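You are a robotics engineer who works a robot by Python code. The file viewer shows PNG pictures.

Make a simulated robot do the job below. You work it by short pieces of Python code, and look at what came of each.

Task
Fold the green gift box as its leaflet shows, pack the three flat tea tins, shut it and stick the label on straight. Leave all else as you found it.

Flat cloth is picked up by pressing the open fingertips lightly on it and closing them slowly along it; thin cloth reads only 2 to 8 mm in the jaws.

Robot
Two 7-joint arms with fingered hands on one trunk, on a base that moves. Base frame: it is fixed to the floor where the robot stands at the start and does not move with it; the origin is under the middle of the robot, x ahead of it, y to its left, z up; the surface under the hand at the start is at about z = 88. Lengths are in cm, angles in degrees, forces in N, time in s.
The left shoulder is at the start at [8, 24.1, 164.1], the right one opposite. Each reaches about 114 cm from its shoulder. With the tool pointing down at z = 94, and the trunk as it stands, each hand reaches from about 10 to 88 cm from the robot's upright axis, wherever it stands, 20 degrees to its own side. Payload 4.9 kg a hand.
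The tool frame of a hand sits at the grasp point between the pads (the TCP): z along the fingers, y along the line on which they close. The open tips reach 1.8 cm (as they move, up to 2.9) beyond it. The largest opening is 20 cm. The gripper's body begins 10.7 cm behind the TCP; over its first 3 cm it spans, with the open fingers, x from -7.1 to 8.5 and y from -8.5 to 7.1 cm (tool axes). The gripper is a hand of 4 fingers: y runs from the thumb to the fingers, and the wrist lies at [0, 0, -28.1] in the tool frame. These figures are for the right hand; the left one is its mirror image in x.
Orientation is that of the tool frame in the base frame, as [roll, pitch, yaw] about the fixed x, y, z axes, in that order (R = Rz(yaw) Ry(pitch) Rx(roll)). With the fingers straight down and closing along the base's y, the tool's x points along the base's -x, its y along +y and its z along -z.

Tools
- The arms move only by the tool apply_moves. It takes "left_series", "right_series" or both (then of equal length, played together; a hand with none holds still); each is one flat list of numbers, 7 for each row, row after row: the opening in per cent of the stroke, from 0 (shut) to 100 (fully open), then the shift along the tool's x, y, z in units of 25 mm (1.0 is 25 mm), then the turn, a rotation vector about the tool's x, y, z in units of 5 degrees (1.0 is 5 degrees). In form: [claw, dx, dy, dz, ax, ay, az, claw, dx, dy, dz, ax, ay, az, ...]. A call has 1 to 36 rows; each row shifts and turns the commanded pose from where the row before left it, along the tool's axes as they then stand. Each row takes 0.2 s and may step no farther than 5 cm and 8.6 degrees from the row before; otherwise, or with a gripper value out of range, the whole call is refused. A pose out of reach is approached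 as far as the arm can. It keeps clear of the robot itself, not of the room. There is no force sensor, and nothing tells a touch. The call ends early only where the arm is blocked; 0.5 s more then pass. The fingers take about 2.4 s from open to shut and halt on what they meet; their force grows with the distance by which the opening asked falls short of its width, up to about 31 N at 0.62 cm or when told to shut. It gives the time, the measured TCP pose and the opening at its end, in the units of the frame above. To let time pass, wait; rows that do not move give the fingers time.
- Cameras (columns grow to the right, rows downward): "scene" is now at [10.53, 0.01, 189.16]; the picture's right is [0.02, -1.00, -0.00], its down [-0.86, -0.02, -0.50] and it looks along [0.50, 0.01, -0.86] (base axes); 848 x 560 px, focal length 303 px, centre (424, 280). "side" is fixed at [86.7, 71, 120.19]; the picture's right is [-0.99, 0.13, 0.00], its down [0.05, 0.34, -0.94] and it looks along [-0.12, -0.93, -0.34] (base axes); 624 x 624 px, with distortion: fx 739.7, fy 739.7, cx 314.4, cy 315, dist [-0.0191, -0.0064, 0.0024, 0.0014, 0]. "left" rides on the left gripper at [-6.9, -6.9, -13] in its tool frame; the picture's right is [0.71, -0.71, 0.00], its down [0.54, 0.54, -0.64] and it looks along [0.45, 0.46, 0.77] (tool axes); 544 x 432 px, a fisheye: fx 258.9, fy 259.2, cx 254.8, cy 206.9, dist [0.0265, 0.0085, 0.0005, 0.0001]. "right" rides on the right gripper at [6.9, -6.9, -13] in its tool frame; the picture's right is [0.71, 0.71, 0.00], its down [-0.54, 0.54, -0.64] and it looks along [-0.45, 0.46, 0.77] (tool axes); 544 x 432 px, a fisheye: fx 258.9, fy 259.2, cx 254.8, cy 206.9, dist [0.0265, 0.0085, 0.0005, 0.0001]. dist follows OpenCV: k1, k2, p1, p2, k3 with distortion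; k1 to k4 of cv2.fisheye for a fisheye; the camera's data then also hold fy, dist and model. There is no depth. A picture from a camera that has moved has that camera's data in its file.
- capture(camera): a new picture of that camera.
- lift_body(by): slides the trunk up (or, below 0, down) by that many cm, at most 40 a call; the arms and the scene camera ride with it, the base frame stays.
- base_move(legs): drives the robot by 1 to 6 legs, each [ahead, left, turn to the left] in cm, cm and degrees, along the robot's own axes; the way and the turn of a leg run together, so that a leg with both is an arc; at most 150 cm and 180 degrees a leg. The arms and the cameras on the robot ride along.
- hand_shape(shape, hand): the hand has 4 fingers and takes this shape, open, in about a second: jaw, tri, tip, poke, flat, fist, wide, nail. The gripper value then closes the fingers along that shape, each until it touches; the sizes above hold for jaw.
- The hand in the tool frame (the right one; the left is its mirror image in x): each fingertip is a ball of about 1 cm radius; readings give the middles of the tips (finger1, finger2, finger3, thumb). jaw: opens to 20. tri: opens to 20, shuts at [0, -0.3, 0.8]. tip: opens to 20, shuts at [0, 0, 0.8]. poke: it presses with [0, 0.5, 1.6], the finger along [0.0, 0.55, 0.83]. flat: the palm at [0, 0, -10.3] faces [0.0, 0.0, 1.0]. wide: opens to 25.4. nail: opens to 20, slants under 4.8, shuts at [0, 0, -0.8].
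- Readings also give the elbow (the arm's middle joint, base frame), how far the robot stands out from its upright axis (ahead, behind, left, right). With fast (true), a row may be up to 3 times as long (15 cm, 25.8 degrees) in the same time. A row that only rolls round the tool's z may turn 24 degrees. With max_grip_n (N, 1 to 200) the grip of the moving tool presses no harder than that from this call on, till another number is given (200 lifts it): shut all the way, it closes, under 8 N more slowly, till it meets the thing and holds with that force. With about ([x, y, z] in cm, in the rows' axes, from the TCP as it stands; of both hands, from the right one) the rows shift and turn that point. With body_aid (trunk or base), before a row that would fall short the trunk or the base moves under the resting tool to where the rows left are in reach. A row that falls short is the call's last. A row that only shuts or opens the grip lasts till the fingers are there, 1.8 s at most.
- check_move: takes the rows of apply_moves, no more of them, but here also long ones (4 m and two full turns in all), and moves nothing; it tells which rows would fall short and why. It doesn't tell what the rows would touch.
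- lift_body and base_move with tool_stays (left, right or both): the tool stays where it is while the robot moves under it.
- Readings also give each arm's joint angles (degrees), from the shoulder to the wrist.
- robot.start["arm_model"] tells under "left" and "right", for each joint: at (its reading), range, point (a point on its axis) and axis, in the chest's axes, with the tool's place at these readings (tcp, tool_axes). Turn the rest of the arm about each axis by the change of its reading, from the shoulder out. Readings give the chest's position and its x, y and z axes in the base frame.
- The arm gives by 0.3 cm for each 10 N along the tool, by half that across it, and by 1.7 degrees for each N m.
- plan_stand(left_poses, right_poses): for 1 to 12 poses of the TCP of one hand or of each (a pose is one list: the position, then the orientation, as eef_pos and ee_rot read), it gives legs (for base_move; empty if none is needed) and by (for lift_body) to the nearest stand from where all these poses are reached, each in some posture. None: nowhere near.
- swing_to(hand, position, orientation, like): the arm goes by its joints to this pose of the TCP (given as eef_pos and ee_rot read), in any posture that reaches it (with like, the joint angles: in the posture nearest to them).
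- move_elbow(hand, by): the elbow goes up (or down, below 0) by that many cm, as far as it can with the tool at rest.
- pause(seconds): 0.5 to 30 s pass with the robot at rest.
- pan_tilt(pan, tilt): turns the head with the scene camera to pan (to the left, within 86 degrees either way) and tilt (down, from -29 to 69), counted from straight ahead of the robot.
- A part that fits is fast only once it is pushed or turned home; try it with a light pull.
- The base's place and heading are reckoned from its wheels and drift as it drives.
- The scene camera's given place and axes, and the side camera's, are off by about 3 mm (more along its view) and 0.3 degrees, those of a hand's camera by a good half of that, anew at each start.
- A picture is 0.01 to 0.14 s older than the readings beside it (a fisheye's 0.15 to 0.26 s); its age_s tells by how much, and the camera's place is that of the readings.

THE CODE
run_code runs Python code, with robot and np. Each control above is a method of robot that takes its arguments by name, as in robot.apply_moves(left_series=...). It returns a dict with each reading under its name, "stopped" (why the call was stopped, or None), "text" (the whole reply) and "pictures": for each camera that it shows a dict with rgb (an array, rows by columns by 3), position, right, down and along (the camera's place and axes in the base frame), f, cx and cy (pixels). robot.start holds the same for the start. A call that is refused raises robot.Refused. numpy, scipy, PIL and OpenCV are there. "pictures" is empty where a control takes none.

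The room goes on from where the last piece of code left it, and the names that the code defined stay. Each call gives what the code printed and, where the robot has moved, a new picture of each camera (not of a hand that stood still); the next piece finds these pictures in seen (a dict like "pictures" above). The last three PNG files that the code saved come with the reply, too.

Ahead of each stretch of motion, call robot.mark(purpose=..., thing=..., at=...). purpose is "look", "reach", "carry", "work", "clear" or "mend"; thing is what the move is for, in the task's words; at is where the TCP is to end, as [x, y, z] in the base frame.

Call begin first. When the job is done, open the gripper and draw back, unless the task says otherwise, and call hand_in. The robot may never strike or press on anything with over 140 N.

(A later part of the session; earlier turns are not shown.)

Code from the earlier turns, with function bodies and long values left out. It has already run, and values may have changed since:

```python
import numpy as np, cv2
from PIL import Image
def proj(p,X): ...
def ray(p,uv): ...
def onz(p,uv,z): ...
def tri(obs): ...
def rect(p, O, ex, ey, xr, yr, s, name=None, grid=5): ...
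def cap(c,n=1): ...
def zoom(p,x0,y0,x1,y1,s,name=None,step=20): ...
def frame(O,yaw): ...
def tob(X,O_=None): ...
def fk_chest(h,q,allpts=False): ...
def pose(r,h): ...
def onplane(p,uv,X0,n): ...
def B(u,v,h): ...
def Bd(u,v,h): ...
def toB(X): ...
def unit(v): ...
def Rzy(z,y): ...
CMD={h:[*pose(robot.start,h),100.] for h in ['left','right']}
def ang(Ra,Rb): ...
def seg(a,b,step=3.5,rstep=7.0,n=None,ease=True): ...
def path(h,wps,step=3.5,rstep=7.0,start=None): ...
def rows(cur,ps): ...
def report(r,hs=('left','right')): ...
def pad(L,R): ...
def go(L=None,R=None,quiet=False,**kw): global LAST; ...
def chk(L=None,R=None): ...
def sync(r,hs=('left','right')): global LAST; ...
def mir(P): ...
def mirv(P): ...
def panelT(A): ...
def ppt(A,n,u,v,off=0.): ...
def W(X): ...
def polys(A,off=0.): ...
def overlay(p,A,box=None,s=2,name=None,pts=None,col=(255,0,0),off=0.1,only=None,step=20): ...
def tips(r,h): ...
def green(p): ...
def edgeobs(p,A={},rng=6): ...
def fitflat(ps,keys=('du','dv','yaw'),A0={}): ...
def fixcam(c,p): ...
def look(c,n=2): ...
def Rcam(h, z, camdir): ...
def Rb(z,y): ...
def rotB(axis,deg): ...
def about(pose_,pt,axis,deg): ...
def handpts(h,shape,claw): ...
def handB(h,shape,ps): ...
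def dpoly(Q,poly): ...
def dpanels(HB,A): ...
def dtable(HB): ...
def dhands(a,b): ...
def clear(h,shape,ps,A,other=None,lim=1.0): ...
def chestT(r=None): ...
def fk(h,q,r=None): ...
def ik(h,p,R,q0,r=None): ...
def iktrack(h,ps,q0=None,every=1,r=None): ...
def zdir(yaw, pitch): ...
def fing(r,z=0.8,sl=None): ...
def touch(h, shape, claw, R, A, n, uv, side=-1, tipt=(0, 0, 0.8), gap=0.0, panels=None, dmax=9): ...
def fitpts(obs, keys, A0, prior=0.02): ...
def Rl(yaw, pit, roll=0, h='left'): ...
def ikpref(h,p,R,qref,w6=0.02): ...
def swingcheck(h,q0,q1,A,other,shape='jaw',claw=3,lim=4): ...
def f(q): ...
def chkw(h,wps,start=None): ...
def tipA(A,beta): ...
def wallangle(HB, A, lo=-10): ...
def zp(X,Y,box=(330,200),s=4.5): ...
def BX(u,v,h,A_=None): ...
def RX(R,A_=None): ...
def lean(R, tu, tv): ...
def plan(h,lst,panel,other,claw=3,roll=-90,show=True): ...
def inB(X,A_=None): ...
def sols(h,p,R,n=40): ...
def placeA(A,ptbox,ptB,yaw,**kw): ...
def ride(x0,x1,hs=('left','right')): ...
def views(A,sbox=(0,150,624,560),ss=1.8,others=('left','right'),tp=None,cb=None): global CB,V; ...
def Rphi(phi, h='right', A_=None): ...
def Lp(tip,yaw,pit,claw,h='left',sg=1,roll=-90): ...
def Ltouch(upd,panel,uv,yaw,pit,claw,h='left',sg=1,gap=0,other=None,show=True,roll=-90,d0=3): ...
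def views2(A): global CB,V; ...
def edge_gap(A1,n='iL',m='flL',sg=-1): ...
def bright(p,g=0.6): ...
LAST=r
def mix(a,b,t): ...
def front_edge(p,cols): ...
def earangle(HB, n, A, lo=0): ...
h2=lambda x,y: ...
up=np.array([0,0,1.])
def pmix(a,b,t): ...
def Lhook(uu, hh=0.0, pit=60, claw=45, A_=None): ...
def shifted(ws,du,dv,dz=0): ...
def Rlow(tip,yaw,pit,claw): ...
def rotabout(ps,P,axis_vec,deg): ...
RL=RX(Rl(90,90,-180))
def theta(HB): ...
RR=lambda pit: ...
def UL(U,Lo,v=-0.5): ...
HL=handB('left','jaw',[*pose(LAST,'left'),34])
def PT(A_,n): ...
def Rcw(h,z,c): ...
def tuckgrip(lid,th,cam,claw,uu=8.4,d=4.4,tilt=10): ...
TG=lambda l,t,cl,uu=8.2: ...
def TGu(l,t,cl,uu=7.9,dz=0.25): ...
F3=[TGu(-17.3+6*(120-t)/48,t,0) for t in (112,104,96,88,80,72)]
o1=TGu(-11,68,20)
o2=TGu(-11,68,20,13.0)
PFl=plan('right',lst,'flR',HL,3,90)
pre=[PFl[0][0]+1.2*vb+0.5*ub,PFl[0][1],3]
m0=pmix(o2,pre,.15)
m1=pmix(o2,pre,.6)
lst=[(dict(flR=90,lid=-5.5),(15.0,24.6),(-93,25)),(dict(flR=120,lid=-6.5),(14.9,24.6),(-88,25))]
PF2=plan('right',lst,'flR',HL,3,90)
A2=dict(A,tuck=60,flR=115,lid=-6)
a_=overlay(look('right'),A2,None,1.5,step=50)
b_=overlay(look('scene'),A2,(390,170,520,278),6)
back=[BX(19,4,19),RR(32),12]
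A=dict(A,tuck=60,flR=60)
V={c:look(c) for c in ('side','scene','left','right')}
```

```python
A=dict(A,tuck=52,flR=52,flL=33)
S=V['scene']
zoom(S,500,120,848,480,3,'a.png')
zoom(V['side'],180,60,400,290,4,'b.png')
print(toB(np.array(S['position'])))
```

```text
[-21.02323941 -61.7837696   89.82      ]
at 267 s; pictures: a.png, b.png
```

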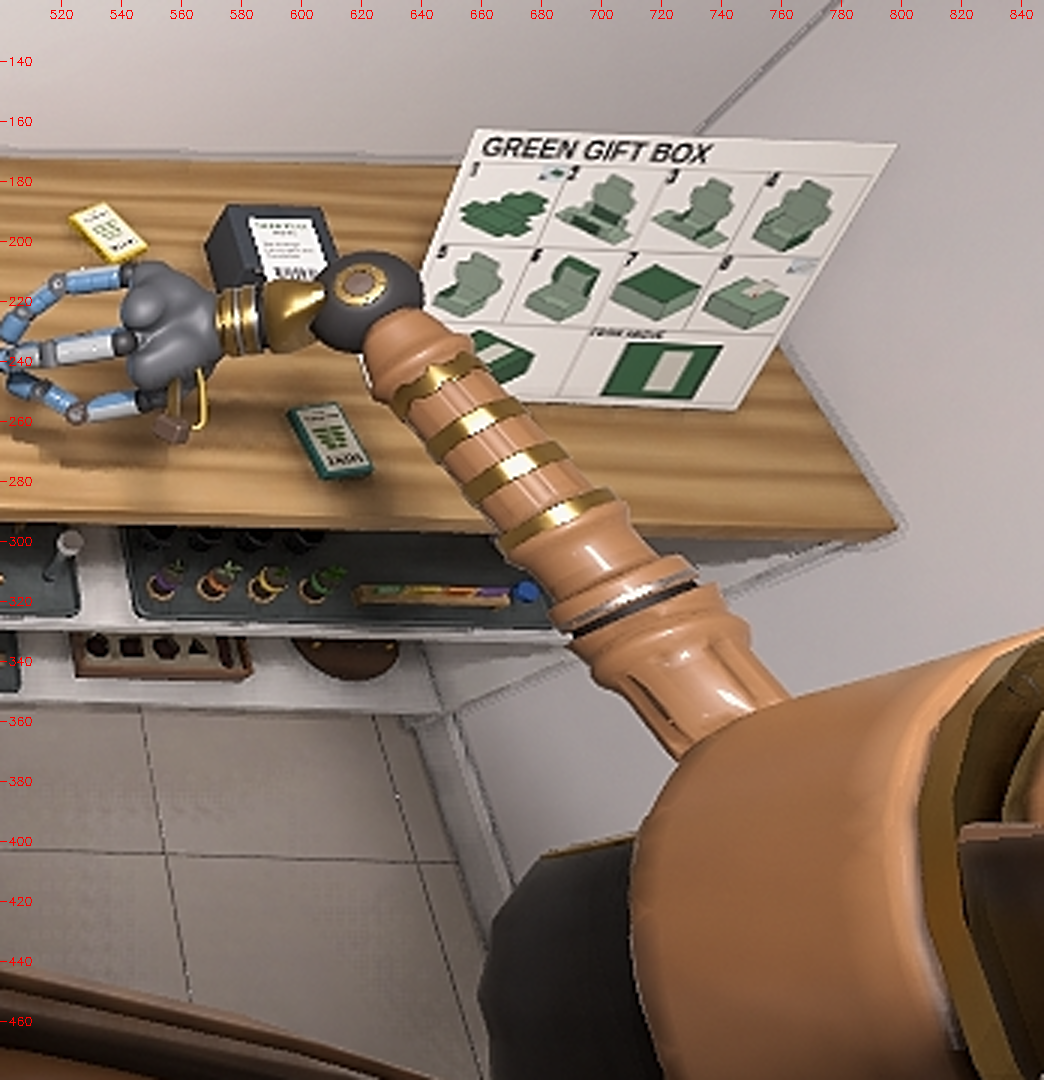

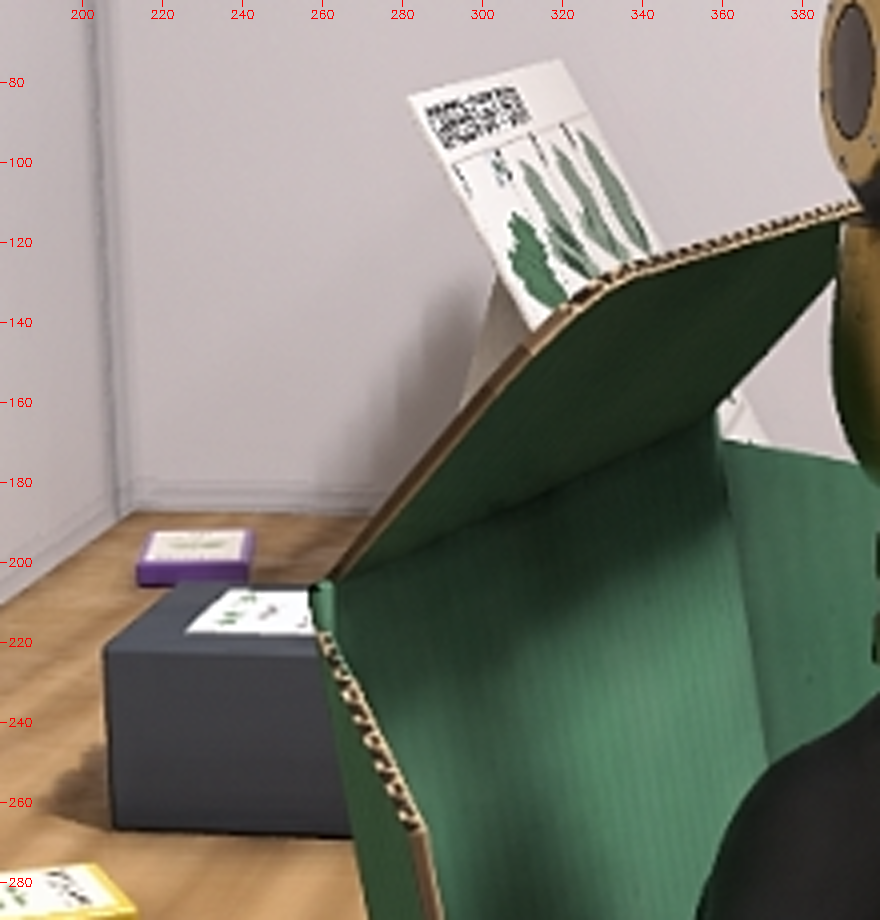

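```python
Z=lambda x,y:np.array([500+x/3,120+y/3]); Z2=lambda x,y:np.array([180+x/4,60+y/4]); D=V['side']
for n,px in (('floor/wall',(413,722)),('floor/wall',(478,960)),('floor/wall',(487,1075))): print(n,toB(onz(S,Z(*px),0)).round(1))
for n,px in (('table FR',(897,525)),('table R',(785,350)),('leaf BR',(737,409)),('teal',(318,479)),('teal',(372,473))): print(n,toB(onz(S,Z(*px),88)).round(1))
for n,px in (('teal top',(287,409)),('teal top',(335,402)),('teal top',(374,467)),('teal top',(324,477)),('yel',(69,212)),('yel',(104,202)),('yel',(148,246)),('yel',(112,260))): print(n,toB(onz(S,Z(*px),89.7)).round(1))
for n,px in (('purple bottom',(138,585)),('purple bottom',(250,585)),('table BR',(135,513))): print(n,toB(onz(D,Z2(*px),88)).round(1))
for n,px in (('purple top',(138,561)),('purple top',(250,561)),('purple top',(152,531)),('purple top',(255,531))): print(n,toB(onz(D,Z2(*px),89.7)).round(1))
for a,b in (((476,128),(408,96)),((898,144),(562,59))): X,e=tri([(S,Z(*a)),(D,Z2(*b))]); print('leaf top',toB(X).round(1),np.round(e,1))
X,e=tri([(S,Z(760,65)),(D,Z2(100,100))]); print(toB(X).round(1),e)
print(toB(onplane(S,Z(760,65),B(0,45.5,0),Bd(0,1,0))).round(1))
```

```text
floor/wall [101.7 -11.1 -88. ]
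floor/wall [ 99.6 -52.2 -88. ]
floor/wall [ 95.1 -69.  -88. ]
table FR [100.9 -13.    0. ]
table R [101.3  11.2   0. ]
leaf BR [91.1  2.2  0. ]
teal [39.1 -8.6  0. ]
teal [45.4 -7.7  0. ]
teal top [36.9 -0.2  1.7]
teal top [42.7  0.9  1.7]
teal top [44.6 -7.9  1.7]
teal top [38.7 -9.4  1.7]
yel [15.9 31.1  1.7]
yel [20.8 33.1  1.7]
yel [25.3 25.2  1.7]
yel [20.2 22.6  1.7]
purple bottom [79.4 38.6  0. ]
purple bottom [80.1 32.6  0. ]
table BR [100.2  44.1   0. ]
purple top [77.4 38.   1.7]
purple top [78.1 32.1  1.7]
purple top [85.8 39.3  1.7]
purple top [86.4 33.6  1.7]
leaf top [49.  18.4 26.4] [0.8 1.5]
leaf top [90.8 16.9 26.4] [1.  1.3]
[93.7 40.9 21.9] [10.206653320359496, 15.543652086284078]
[102.   45.5  14.7]
at 267 s; pictures: none, as the robot has not moved
```

```python
def axisB(r=None):
    x=(r or LAST)['robot x, y, heading']; return toB(np.array([x[0],x[1],88.]))[:2], x[2]
print(axisB(), np.degrees(np.arctan2(*Bd(0,1,0)[1::-1])))
l0=CMD['left']
LW=[[l0[0]+2.2*up,RL,30],[BX(-5,-1.6,9.2),RL,22],[BX(-7.5,-1.6,10.3),RL,22],[BX(-11.2,-1.2,10.0),RL,22],[BX(-11.45,-1.0,3.5),RL,22]]
PL=path('left',LW,step=3)
for w in PL: print(inB(w[0]).round(1),round(w[2]),clear('left','jaw',w,A))
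def Rv(h,camang):   # vertical hand, camera toward angle camang (from +u, anticlockwise) in the table frame
    a=np.radians(camang); return Rcam(h,np.array([0,0,-1.]),np.array([np.cos(a),np.sin(a),0]))
Rtrav=[B(22.3,8.4,12.5),Rv('right',-84),50]
A3=dict(A,du=-8,dv=4.5,yaw=0)
Lend=[BX(-11.45,-1.0,3.5,A3),RX(Rl(90,90,-180),A3),8]
Ltrav=[B(-20.4,-29.2,12.5),Rv('left',192),55]
print(chkw('right',[Rtrav])); print(chkw('left',LW+[Lend,[Lend[0]+9*up,Lend[1],22],Ltrav]))
# purple and teal grasps as seen from the present stand
sh=Bd(61.2,25.1,0)
print(chkw('right',[Rtrav,[B(83.5,35.8,2)-sh,Rv('right',-84),50]])); print(chkw('left',LW+[Lend,Ltrav,[B(40.8,-4.1,2)-sh,Ltrav[1],50],[B(40.8,-4.1,12)-sh,Rv('left',270),50]]))
```

```text
(array([-20.86394787, -71.94249128]), -14.2) -14.620000000000001
[-4.1 -0.   3.5] 30  pL:0.9(f1p@-22.0,-5.0-) iL:0.9(thp@-19.0,5.0-)
[-4.5 -0.8  6.4] 26 
[-5.  -1.6  9.2] 22 
[-7.5 -1.6 10.3] 22 
[-9.3 -1.4 10.2] 22  sL:0.7(thd@-21.1,0.9+) pL:0.7(f1d@-19.4,-3.7-) iL:0.7(f1d@-18.1,-3.7+)
[-11.2  -1.2  10. ] 22  flL:0.9(thp@-18.0,21.6+)
[-11.3  -1.1   7.8] 22  feL:0.7(f1d@-16.1,-14.5-) beL:1.0(thd@-18.3,14.5-) flL:0.9(thp@-17.9,20.5+) sL:0.5(f1d@-18.8,-3.4-) pL:0.5(f1d@-17.5,-3.4+) iL:0.8(f3d@-20.4,1.1-)
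[-11.4  -1.1   5.7] 22  feL:0.8(f1d@-16.1,-12.3-) beL:0.8(thd@-18.2,12.4-) sL:0.6(f1d@-16.6,-3.3-) iL:0.7(f3d@-22.6,1.2-)
[-11.4  -1.    3.5] 22  feL:0.9(f1d@-16.1,-10.2-) beL:0.9(thd@-18.1,10.2-) sL:0.6(thd@-14.4,1.3-) iL:0.6(f2d@-24.8,-3.3-)
every row is in reach
every row is in reach
every row is in reach
left hand would fall short: row 9 (row 9: joint 6, 7 at its end (1 is at the shoulder); short by 2.9 cm and 22.0 degrees; another posture of the arm reaches the last pose; with body_aid the robot looks for a place from which the rows are in reach)
at 267 s; pictures: scene, side
```

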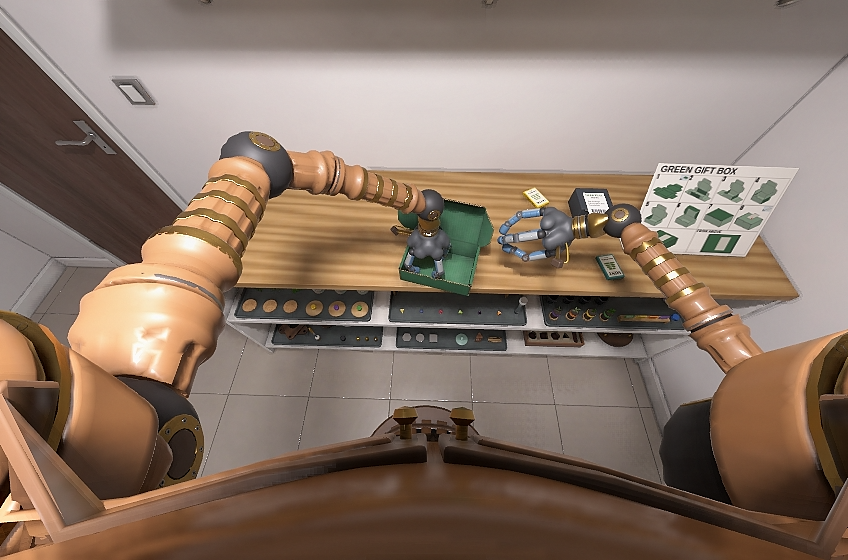

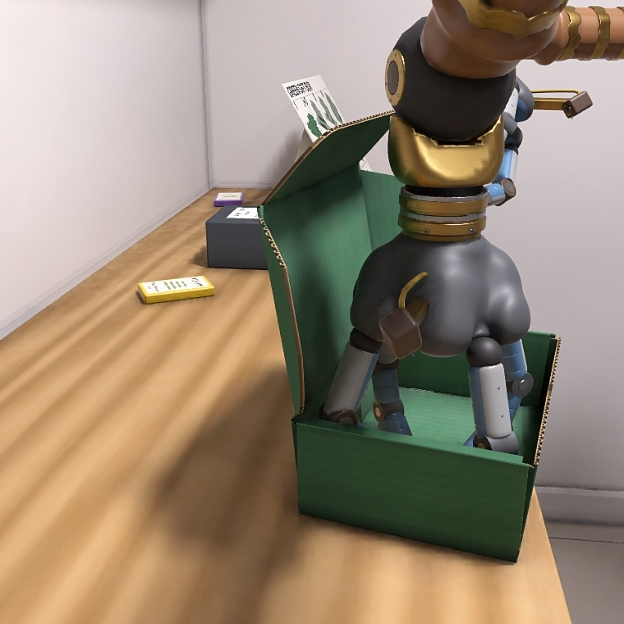

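```python
Rtrav=[B(22.6,8.6,12.5),Rv('right',-84),52]
mr=pmix(CMD['right'],Rtrav,.5); mr[0]=mr[0]+2*up
PR=path('right',[mr,Rtrav],rstep=7)
robot.mark(purpose='reach',thing='green gift box',at=[float(x) for x in LW[-1][0]])
PL2=PL+path('left',[(None,None,8,dict(n=1)),(None,None,8,dict(n=1))],start=PL[-1])
r=go(L=PL2,R=PR,max_grip_n=12)
print(inB(tips(r,'left')).round(1), toB(np.array(r['right_elbow'])).round(0))
views(A)
```

```text
left tcp [-29.58  -3.92   3.53] err [-0.21  0.13  0.03] rot err 0.3 gap 2.17 jaw q [19.7, 83.7, -127.5, 83.1, -92.8, 51.9, 97.3]
right tcp [22.36  8.78 12.38] err [-0.24  0.18 -0.12] rot err 0.2 gap 10.43 jaw q [46.5, 76.0, -101.5, 61.9, 82.6, -73.3, -32.4]
t 270.4 stopped None chest [6.42, 38.26, 152.8]
[[-12.9  -1.8   3. ]
 [-10.5  -2.    3.1]
 [-10.5   0.1   3. ]
 [-12.8   0.2   2.9]] [ 31. -31.  53.]
scene crop ((330, 150), 4.5)
at 270 s; pictures: scene, right, left, side, a.png, b.png, c.png
```

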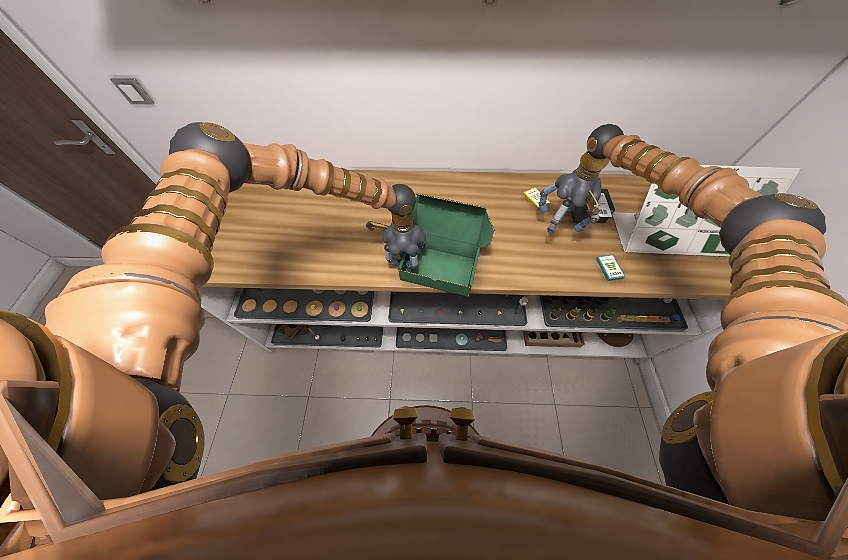

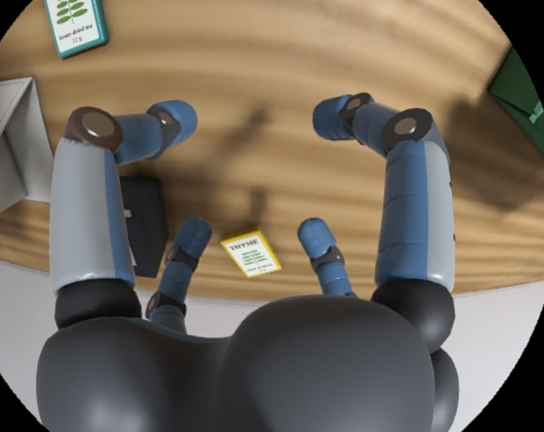

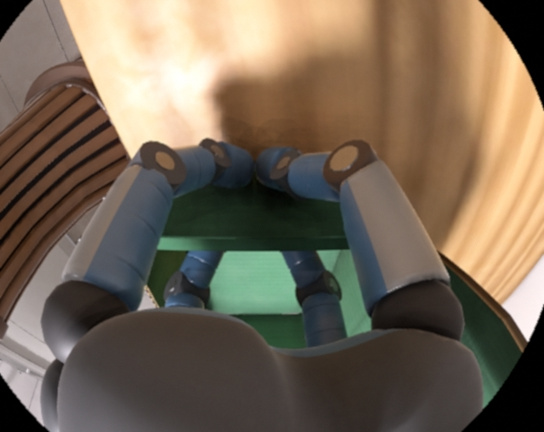

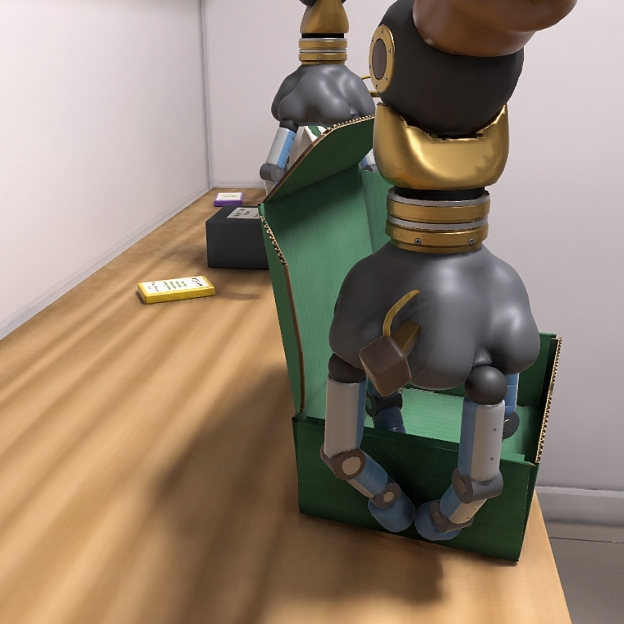

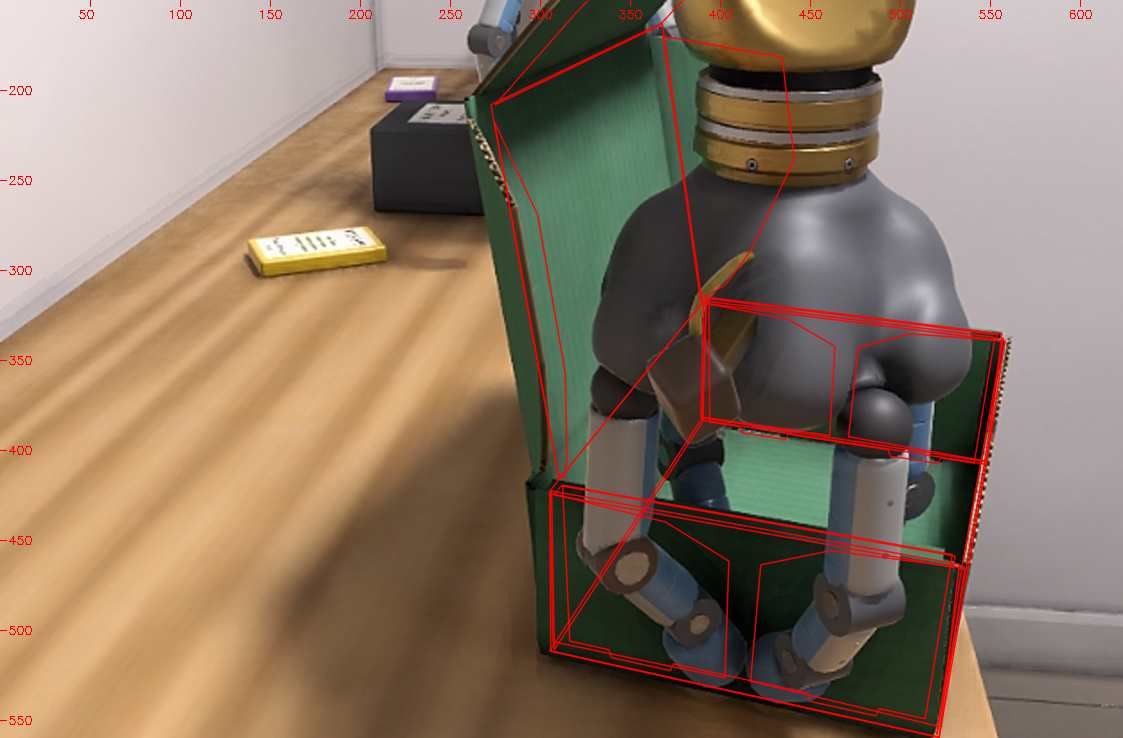

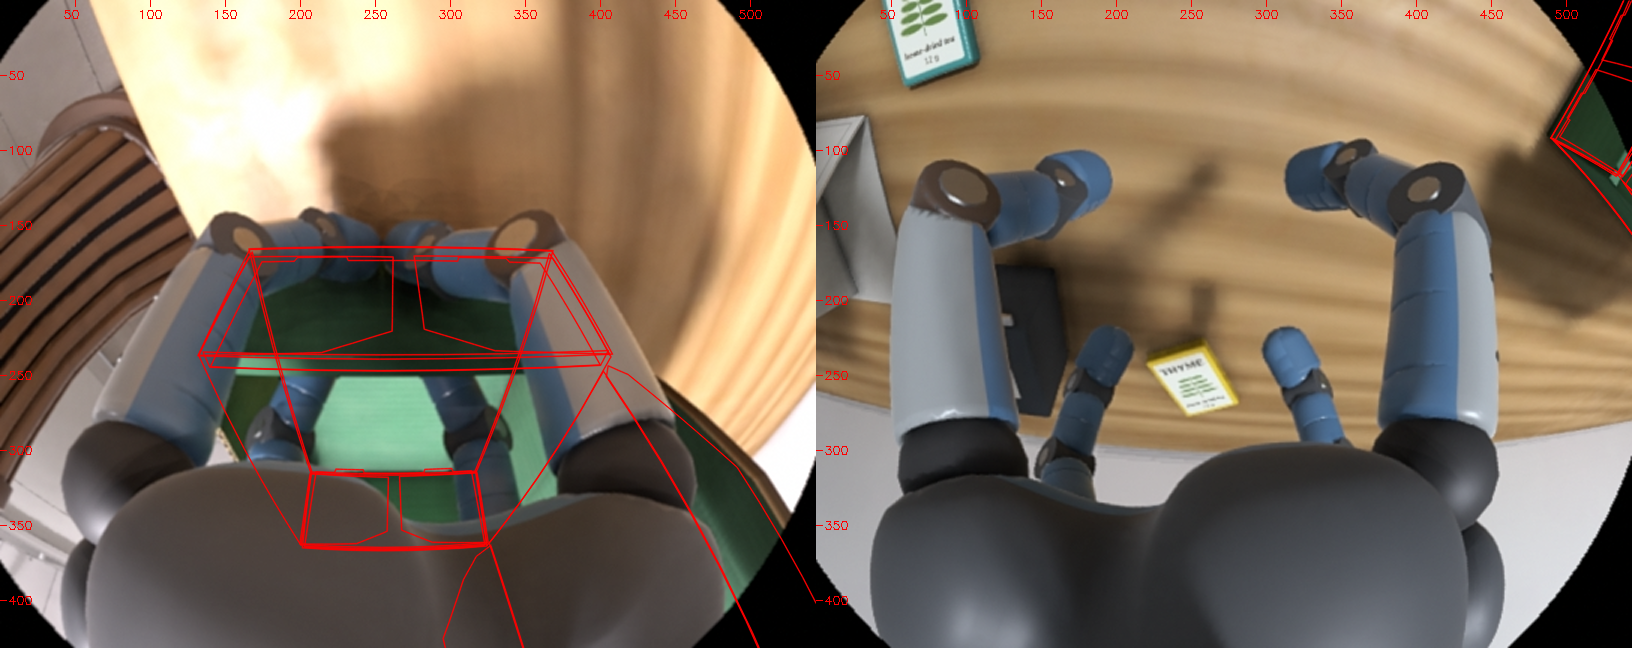

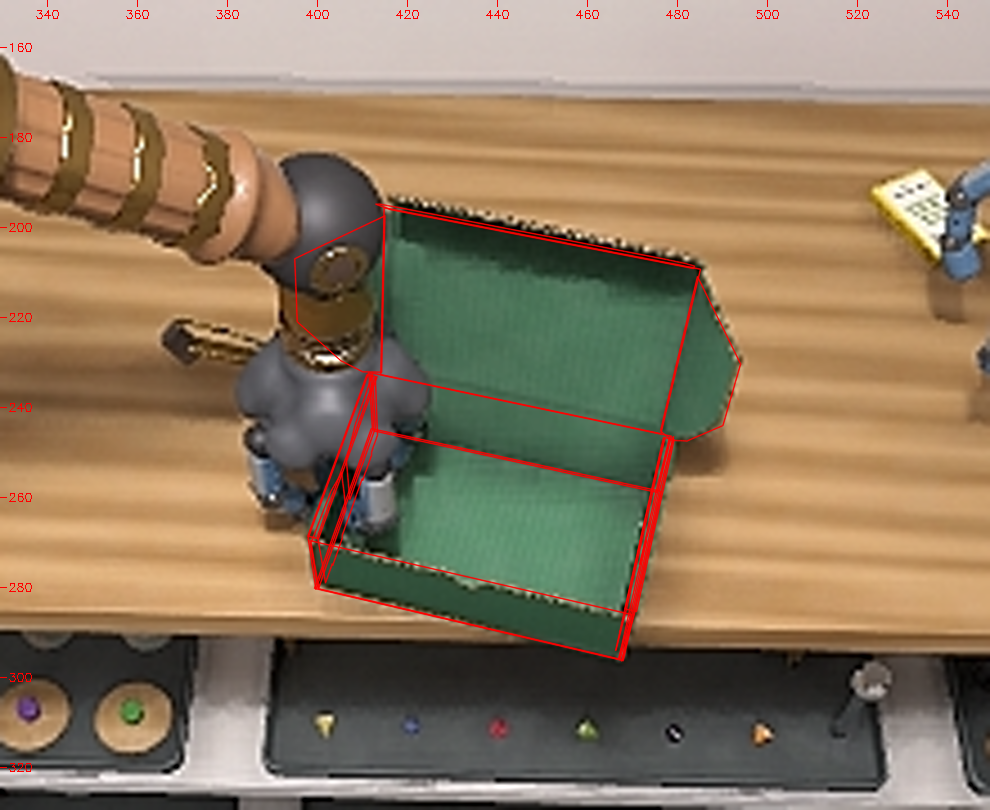

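```python
Lend=[BX(-11.45,-1.0,3.6,A3),RX(Rl(90,90,-180),A3),8]
robot.mark(purpose='carry',thing='green gift box',at=[float(x) for x in Lend[0]])
r=go(L=path('left',[Lend],step=2.0,rstep=3))
A=dict(A3)
Ltrav=[B(-18.1,-30.0,12.5),Rv('left',192),55]
LW=[(None,None,22,dict(n=1)),(Lend[0]+0.5*up,None,22,dict(n=1)),(BX(-11.45,-1.6,10.6),None,22),(BX(-11.2,-8,12.5),None,30),Ltrav]
robot.mark(purpose='clear',thing='green gift box',at=[float(x) for x in Ltrav[0]])
r=go(L=path('left',LW,step=4.2))
views(A)
```

```text
left tcp [-19.51   3.55   3.49] err [-0.06  0.05 -0.11] rot err 0.2 gap 2.14 jaw q [4.8, 78.2, -120.7, 58.6, -84.5, 57.6, 99.6]
t 272.9 stopped None chest [6.54, 37.98, 152.67]
left tcp [-18.25 -29.91  12.42] err [-0.15  0.09 -0.08] rot err 0.0 gap 10.95 jaw q [17.2, 82.9, -119.9, 121.6, -113.3, 69.1, 167.0]
t 277.6 stopped None chest [6.34, 38.12, 152.43]
scene crop ((360, 130), 4.5)
at 278 s; pictures: scene, left, side, a.png, b.png, c.png
```

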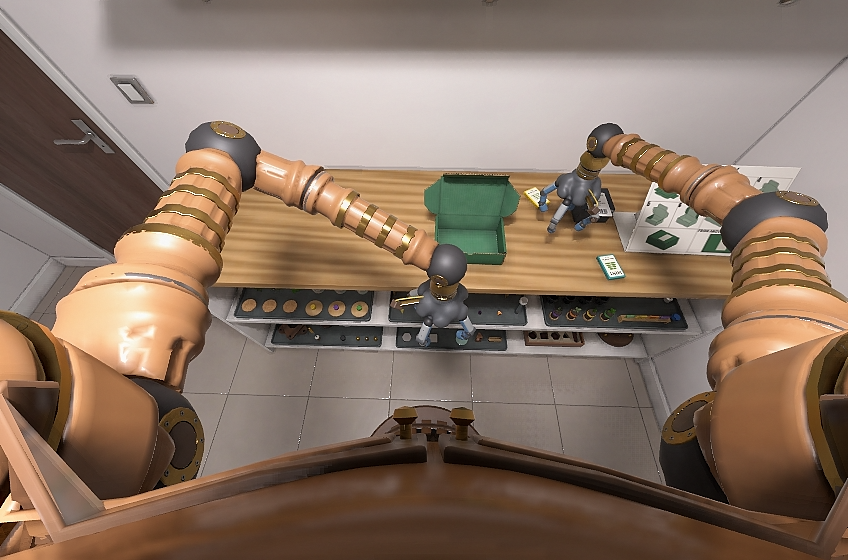

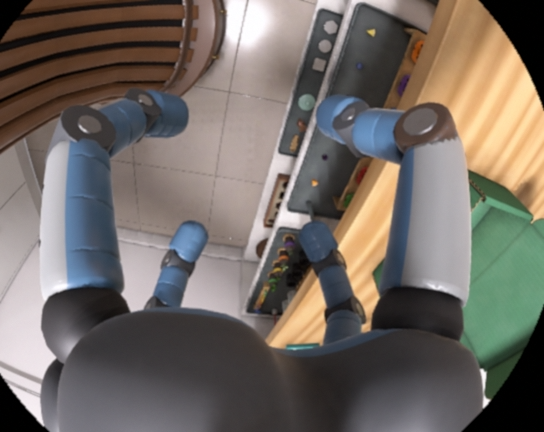

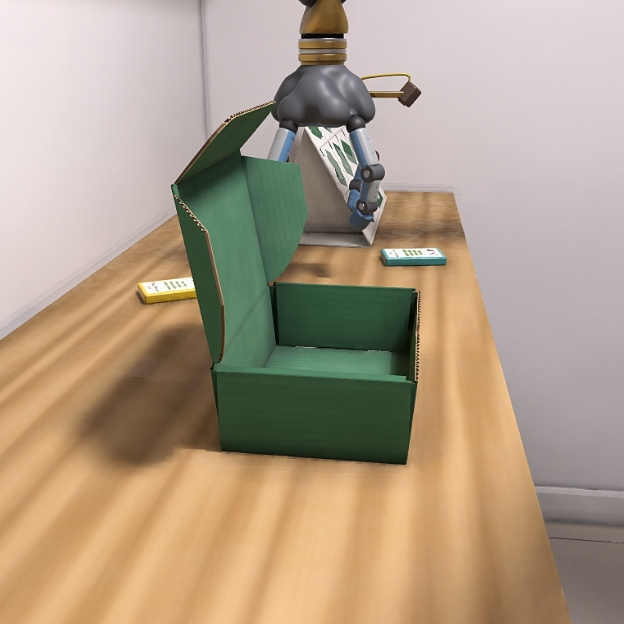

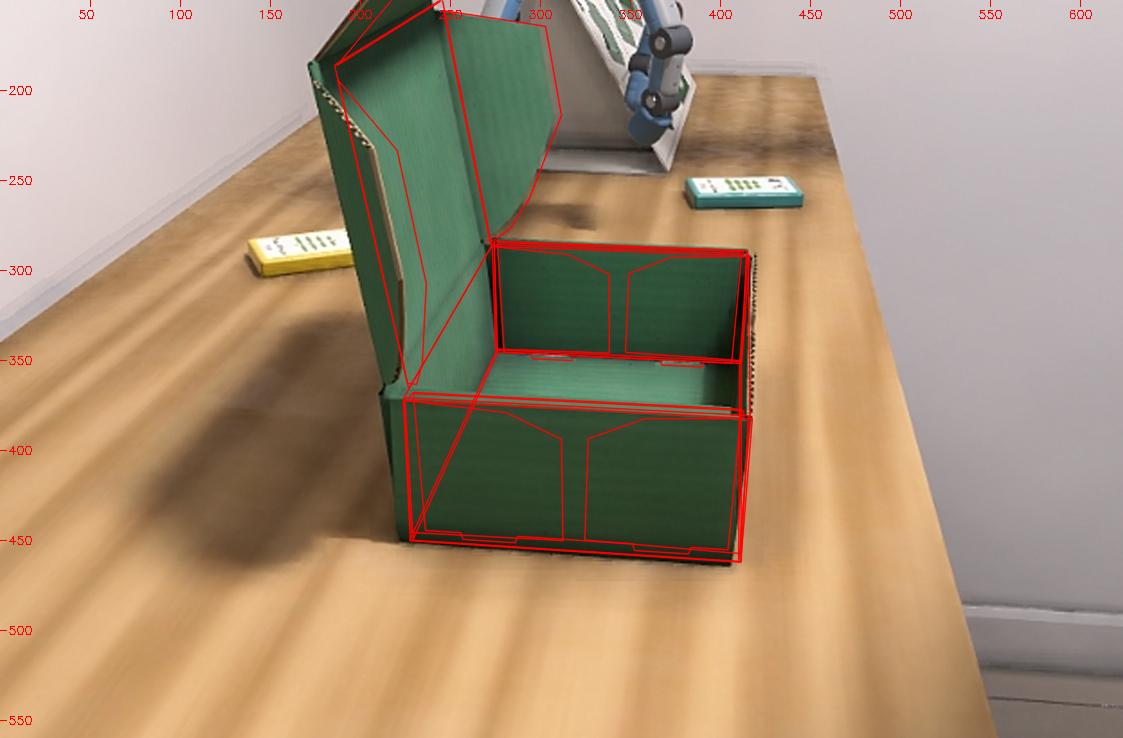

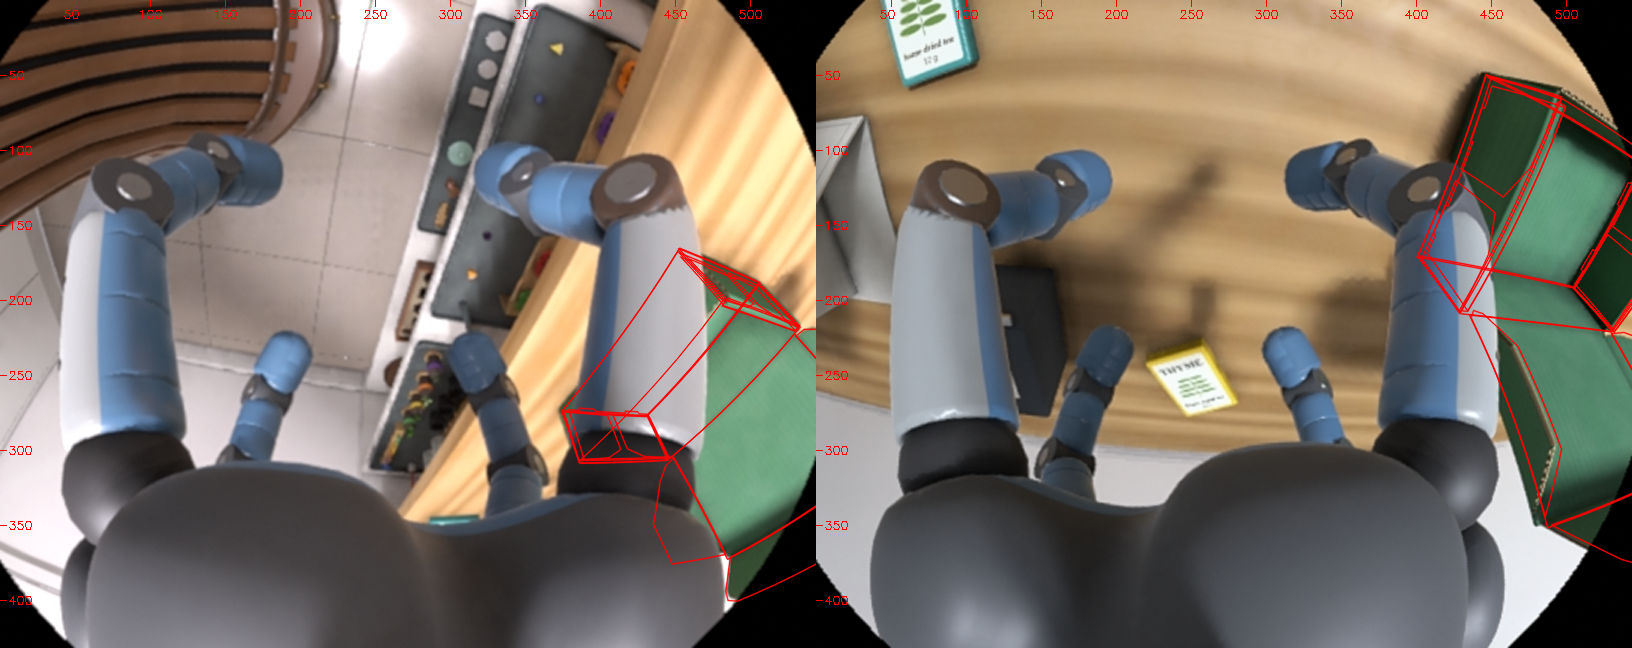

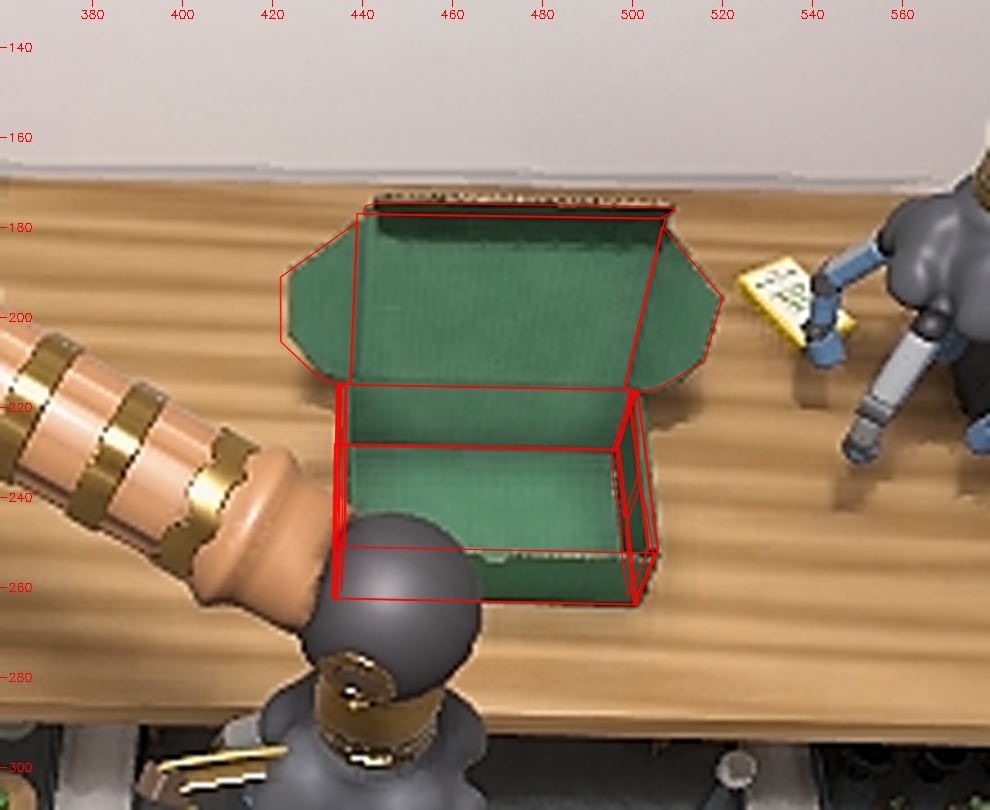

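```python
A=dict(A,front=86.8,back=87.3,lid=-8.5)
x0=LAST['robot x, y, heading']
robot.mark(purpose='reach',thing='purple tea tin and teal tea tin',at=[float(x) for x in B(81.3,34.2,12.4)])
r=robot.base_move(legs=[[25.2,-14.7,0],[-0.3,-44.0,0]])
print(r['stopped'],r['robot x, y, heading'],axisB(r)); sync(r); report(r); print(toB(np.array(r['right_elbow'])).round(0),r['stands out'])
V={c:look(c) for c in ('side','scene','left','right')}
zoom(V['right'],100,40,440,340,3,'a.png'); zoom(V['left'],100,0,440,300,3,'b.png')
```

```text
None [16.12, -24.94, -14.0] (array([ 37.7433464 , -45.79289743]), -14.0)
left tcp [40.93 -3.66 12.42] err [0. 0. 0.] rot err 0.0 gap 10.96 jaw q [17.1, 82.9, -119.9, 121.5, -113.3, 69.1, 167.0]
right tcp [81.73 34.62 12.28] err [0. 0. 0.] rot err 0.0 gap 10.43 jaw q [46.3, 76.5, -102.1, 61.8, 83.5, -73.0, -32.4]
t 283.3 stopped None chest [16.73, -25.44, 152.49]
[90. -5. 54.] [88.8, 30.0, 41.5, 60.3]
at 283 s; pictures: scene, right, left, side, a.png, b.png
```

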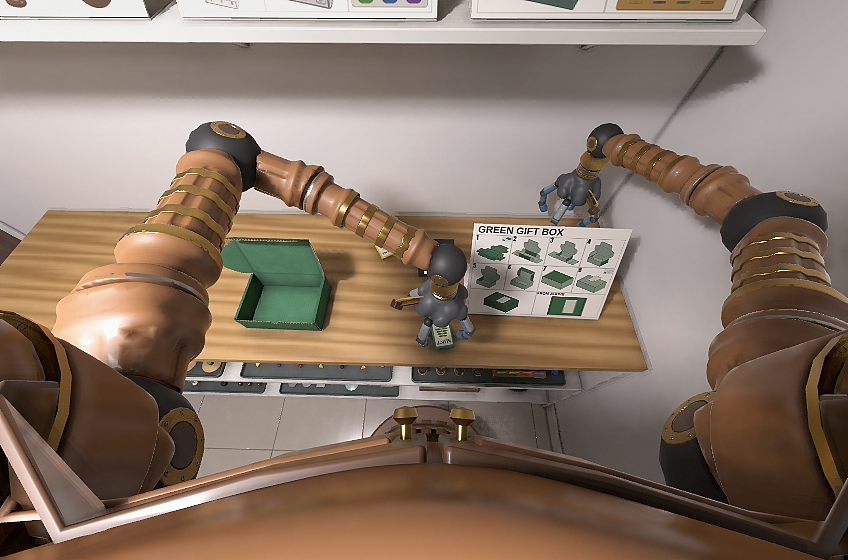

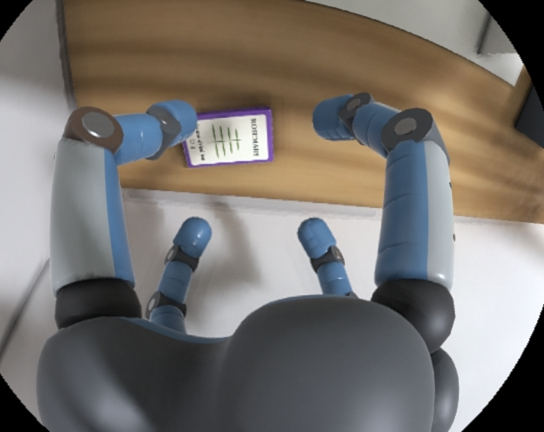

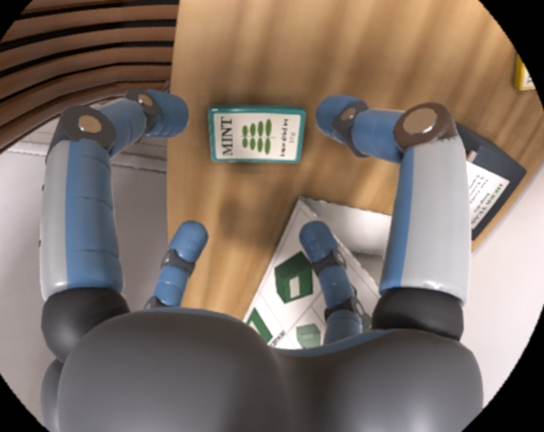

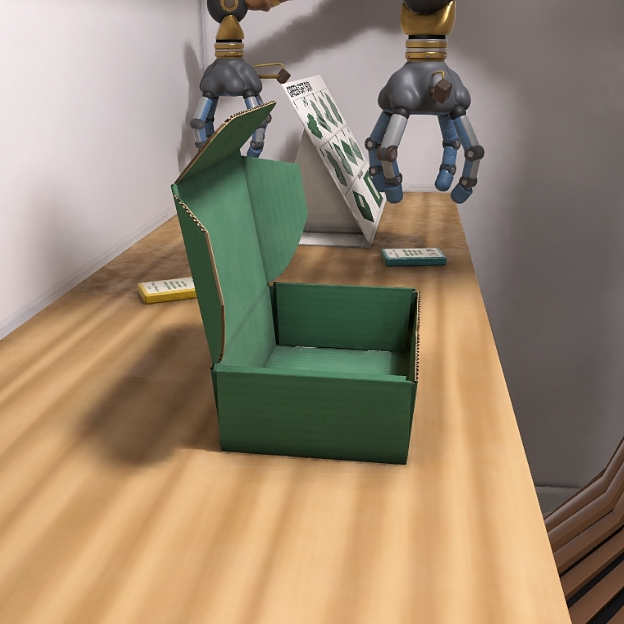

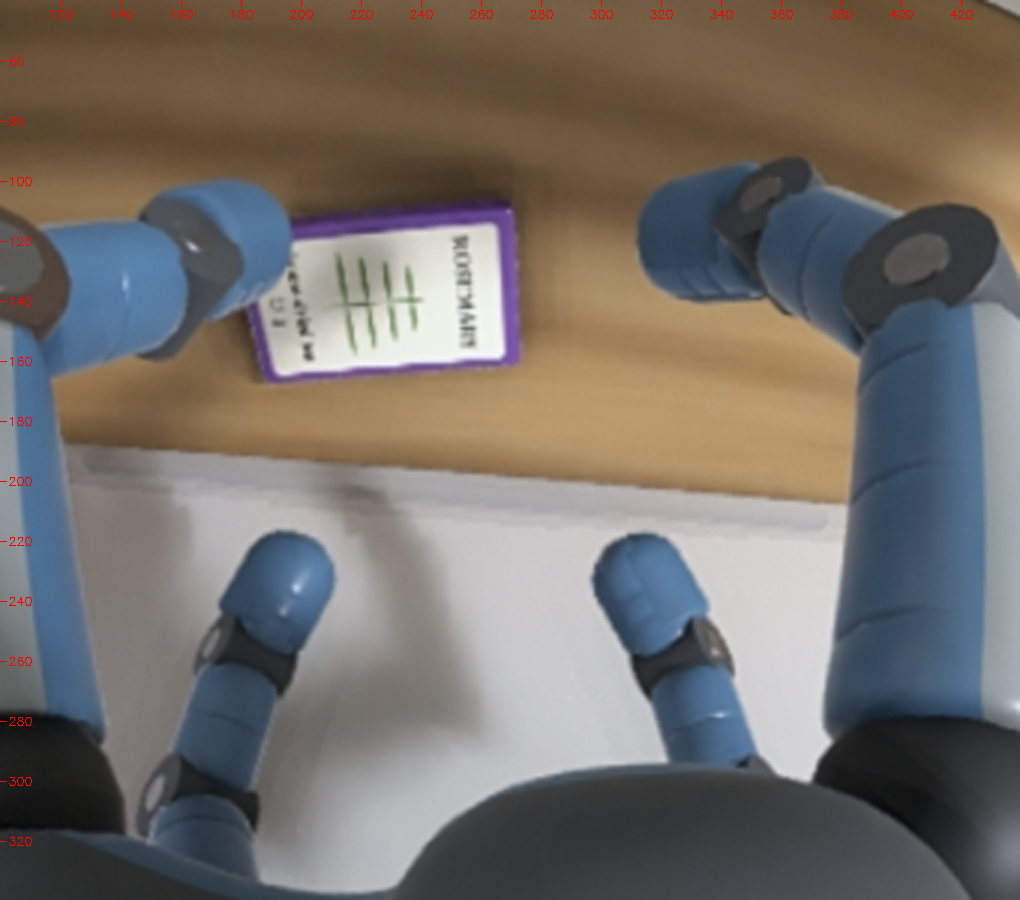

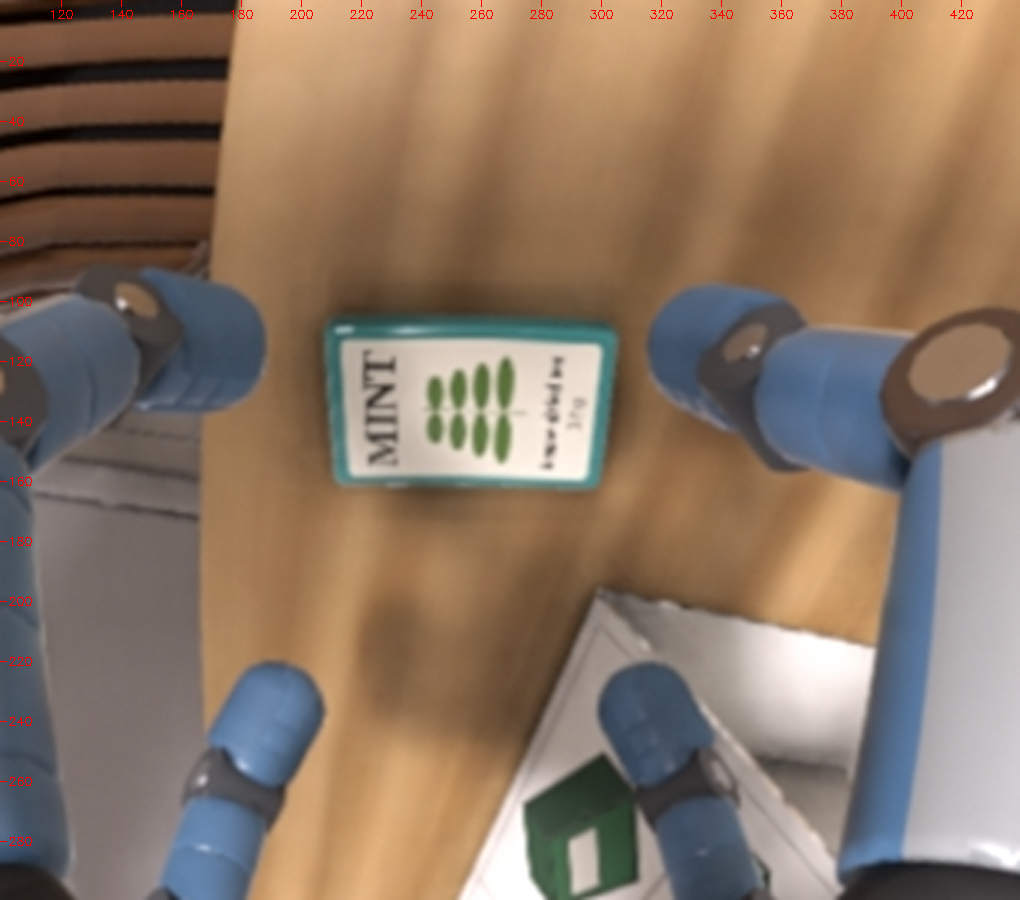

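```python
def rectfit(p,pts,h,origin,s):
    P=np.array([toB(onz(p,np.array(origin)+np.array(q)/s,88+h))[:2] for q in pts]); return P
T=rectfit(V['left'],[(326,328),(617,334),(600,489),(337,485)],1.7,(100,0),3); print(T.round(2))
ct=T.mean(0); d=(T[1]-T[0])+(T[2]-T[3]); at=np.degrees(np.arctan2(d[1],d[0])); print('teal',ct.round(2),round(at,1),np.linalg.norm(d)/2,np.linalg.norm(T[3]+T[2]-T[0]-T[1])/2)
Q=rectfit(V['right'],[(514,210),(521,364),(265,383)],1.7,(100,40),3); print(Q.round(2))
cp=(Q[0]+Q[2])/2; d=Q[2]-Q[1]; ap=np.degrees(np.arctan2(d[1],d[0])); print('purple',cp.round(2),round(ap,1),np.linalg.norm(d),np.linalg.norm(Q[1]-Q[0]))
Qw=rectfit(V['right'],[(498,222),(505,357),(273,376)],1.7,(100,40),3); d=Qw[2]-Qw[1]; print(((Qw[0]+Qw[2])/2).round(2),np.degrees(np.arctan2(d[1],d[0])))
print('wall foot',[toB(onz(V['right'],np.array([100,40])+np.array(q)/3,88)).round(1) for q in ((100,446),(800,500))])
zoom(V['scene'],460,215,640,325,6,'c.png')
```

```text
[[39.89 -8.44]
 [38.2   0.65]
 [43.88  1.78]
 [45.61 -7.39]]
teal [41.89 -3.35] 100.6 9.288840906169213 5.800910602755351
[[80.42 32.67]
 [79.45 38.2 ]
 [88.45 39.76]]
purple [84.44 36.22] 9.9 9.141992995672634 5.606604067189202
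[84.51 36.29] 10.275166781281332
wall foot [array([96.4, 44.4,  0. ]), array([65.7, 44.4,  0. ])]
at 283 s; pictures: c.png
```

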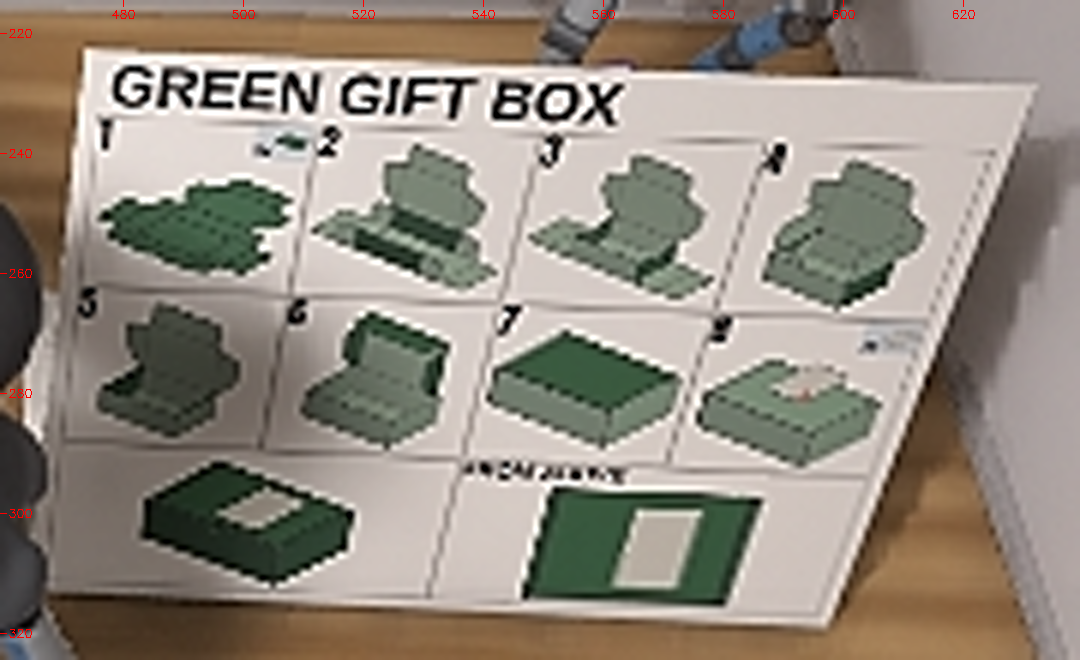

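```python
Lg=[B(41.9,-3.35,2.1),Rv('left',190.6),54]; Rg=[B(84.55,36.2,2.1),Rv('right',-80),53]
Lm=[Lg[0]+4*up,Lg[1],55]; Rm=[Rg[0]+4.5*up-Bd(0.3,0.2,0),Rg[1],53]
a,b=chkw('left',[Lm,Lg]),chkw('right',[Rm,Rg]); print(a,b)
if a==b=='every row is in reach':
    robot.mark(purpose='reach',thing='purple tea tin and teal tea tin',at=[float(x) for x in Rg[0]])
    r=go(L=path('left',[Lm+[dict(n=3)],Lg+[dict(n=3)]]),R=path('right',[Rm+[dict(n=3)],Rg+[dict(n=3)]]))
    print(toB(tips(r,'left')).round(1),toB(tips(r,'right')).round(1),toB(np.array(r['right_elbow'])).round(0))
```

```text
every row is in reach every row is in reach
left tcp [41.88 -3.19  1.97] err [-0.02  0.16 -0.13] rot err 0.2 gap 10.92 jaw q [19.8, 66.9, -120.7, 110.8, -124.4, 72.3, 158.2]
right tcp [84.58 36.26  2.1 ] err [0.03 0.06 0.  ] rot err 0.2 gap 10.55 jaw q [38.1, 68.4, -100.2, 39.5, 83.5, -66.7, -49.9]
t 285.5 stopped None chest [16.89, -25.36, 152.41]
[[38.2 -8.4  1.1]
 [47.2 -6.8  1.2]
 [45.4  2.   1.2]
 [36.6  0.4  1.2]] [[81.1 31.2  1.3]
 [79.5 39.9  1.3]
 [88.1 41.3  1.4]
 [89.7 32.6  1.3]] [84. -2. 47.]
at 286 s; pictures: scene, right, left, side
```

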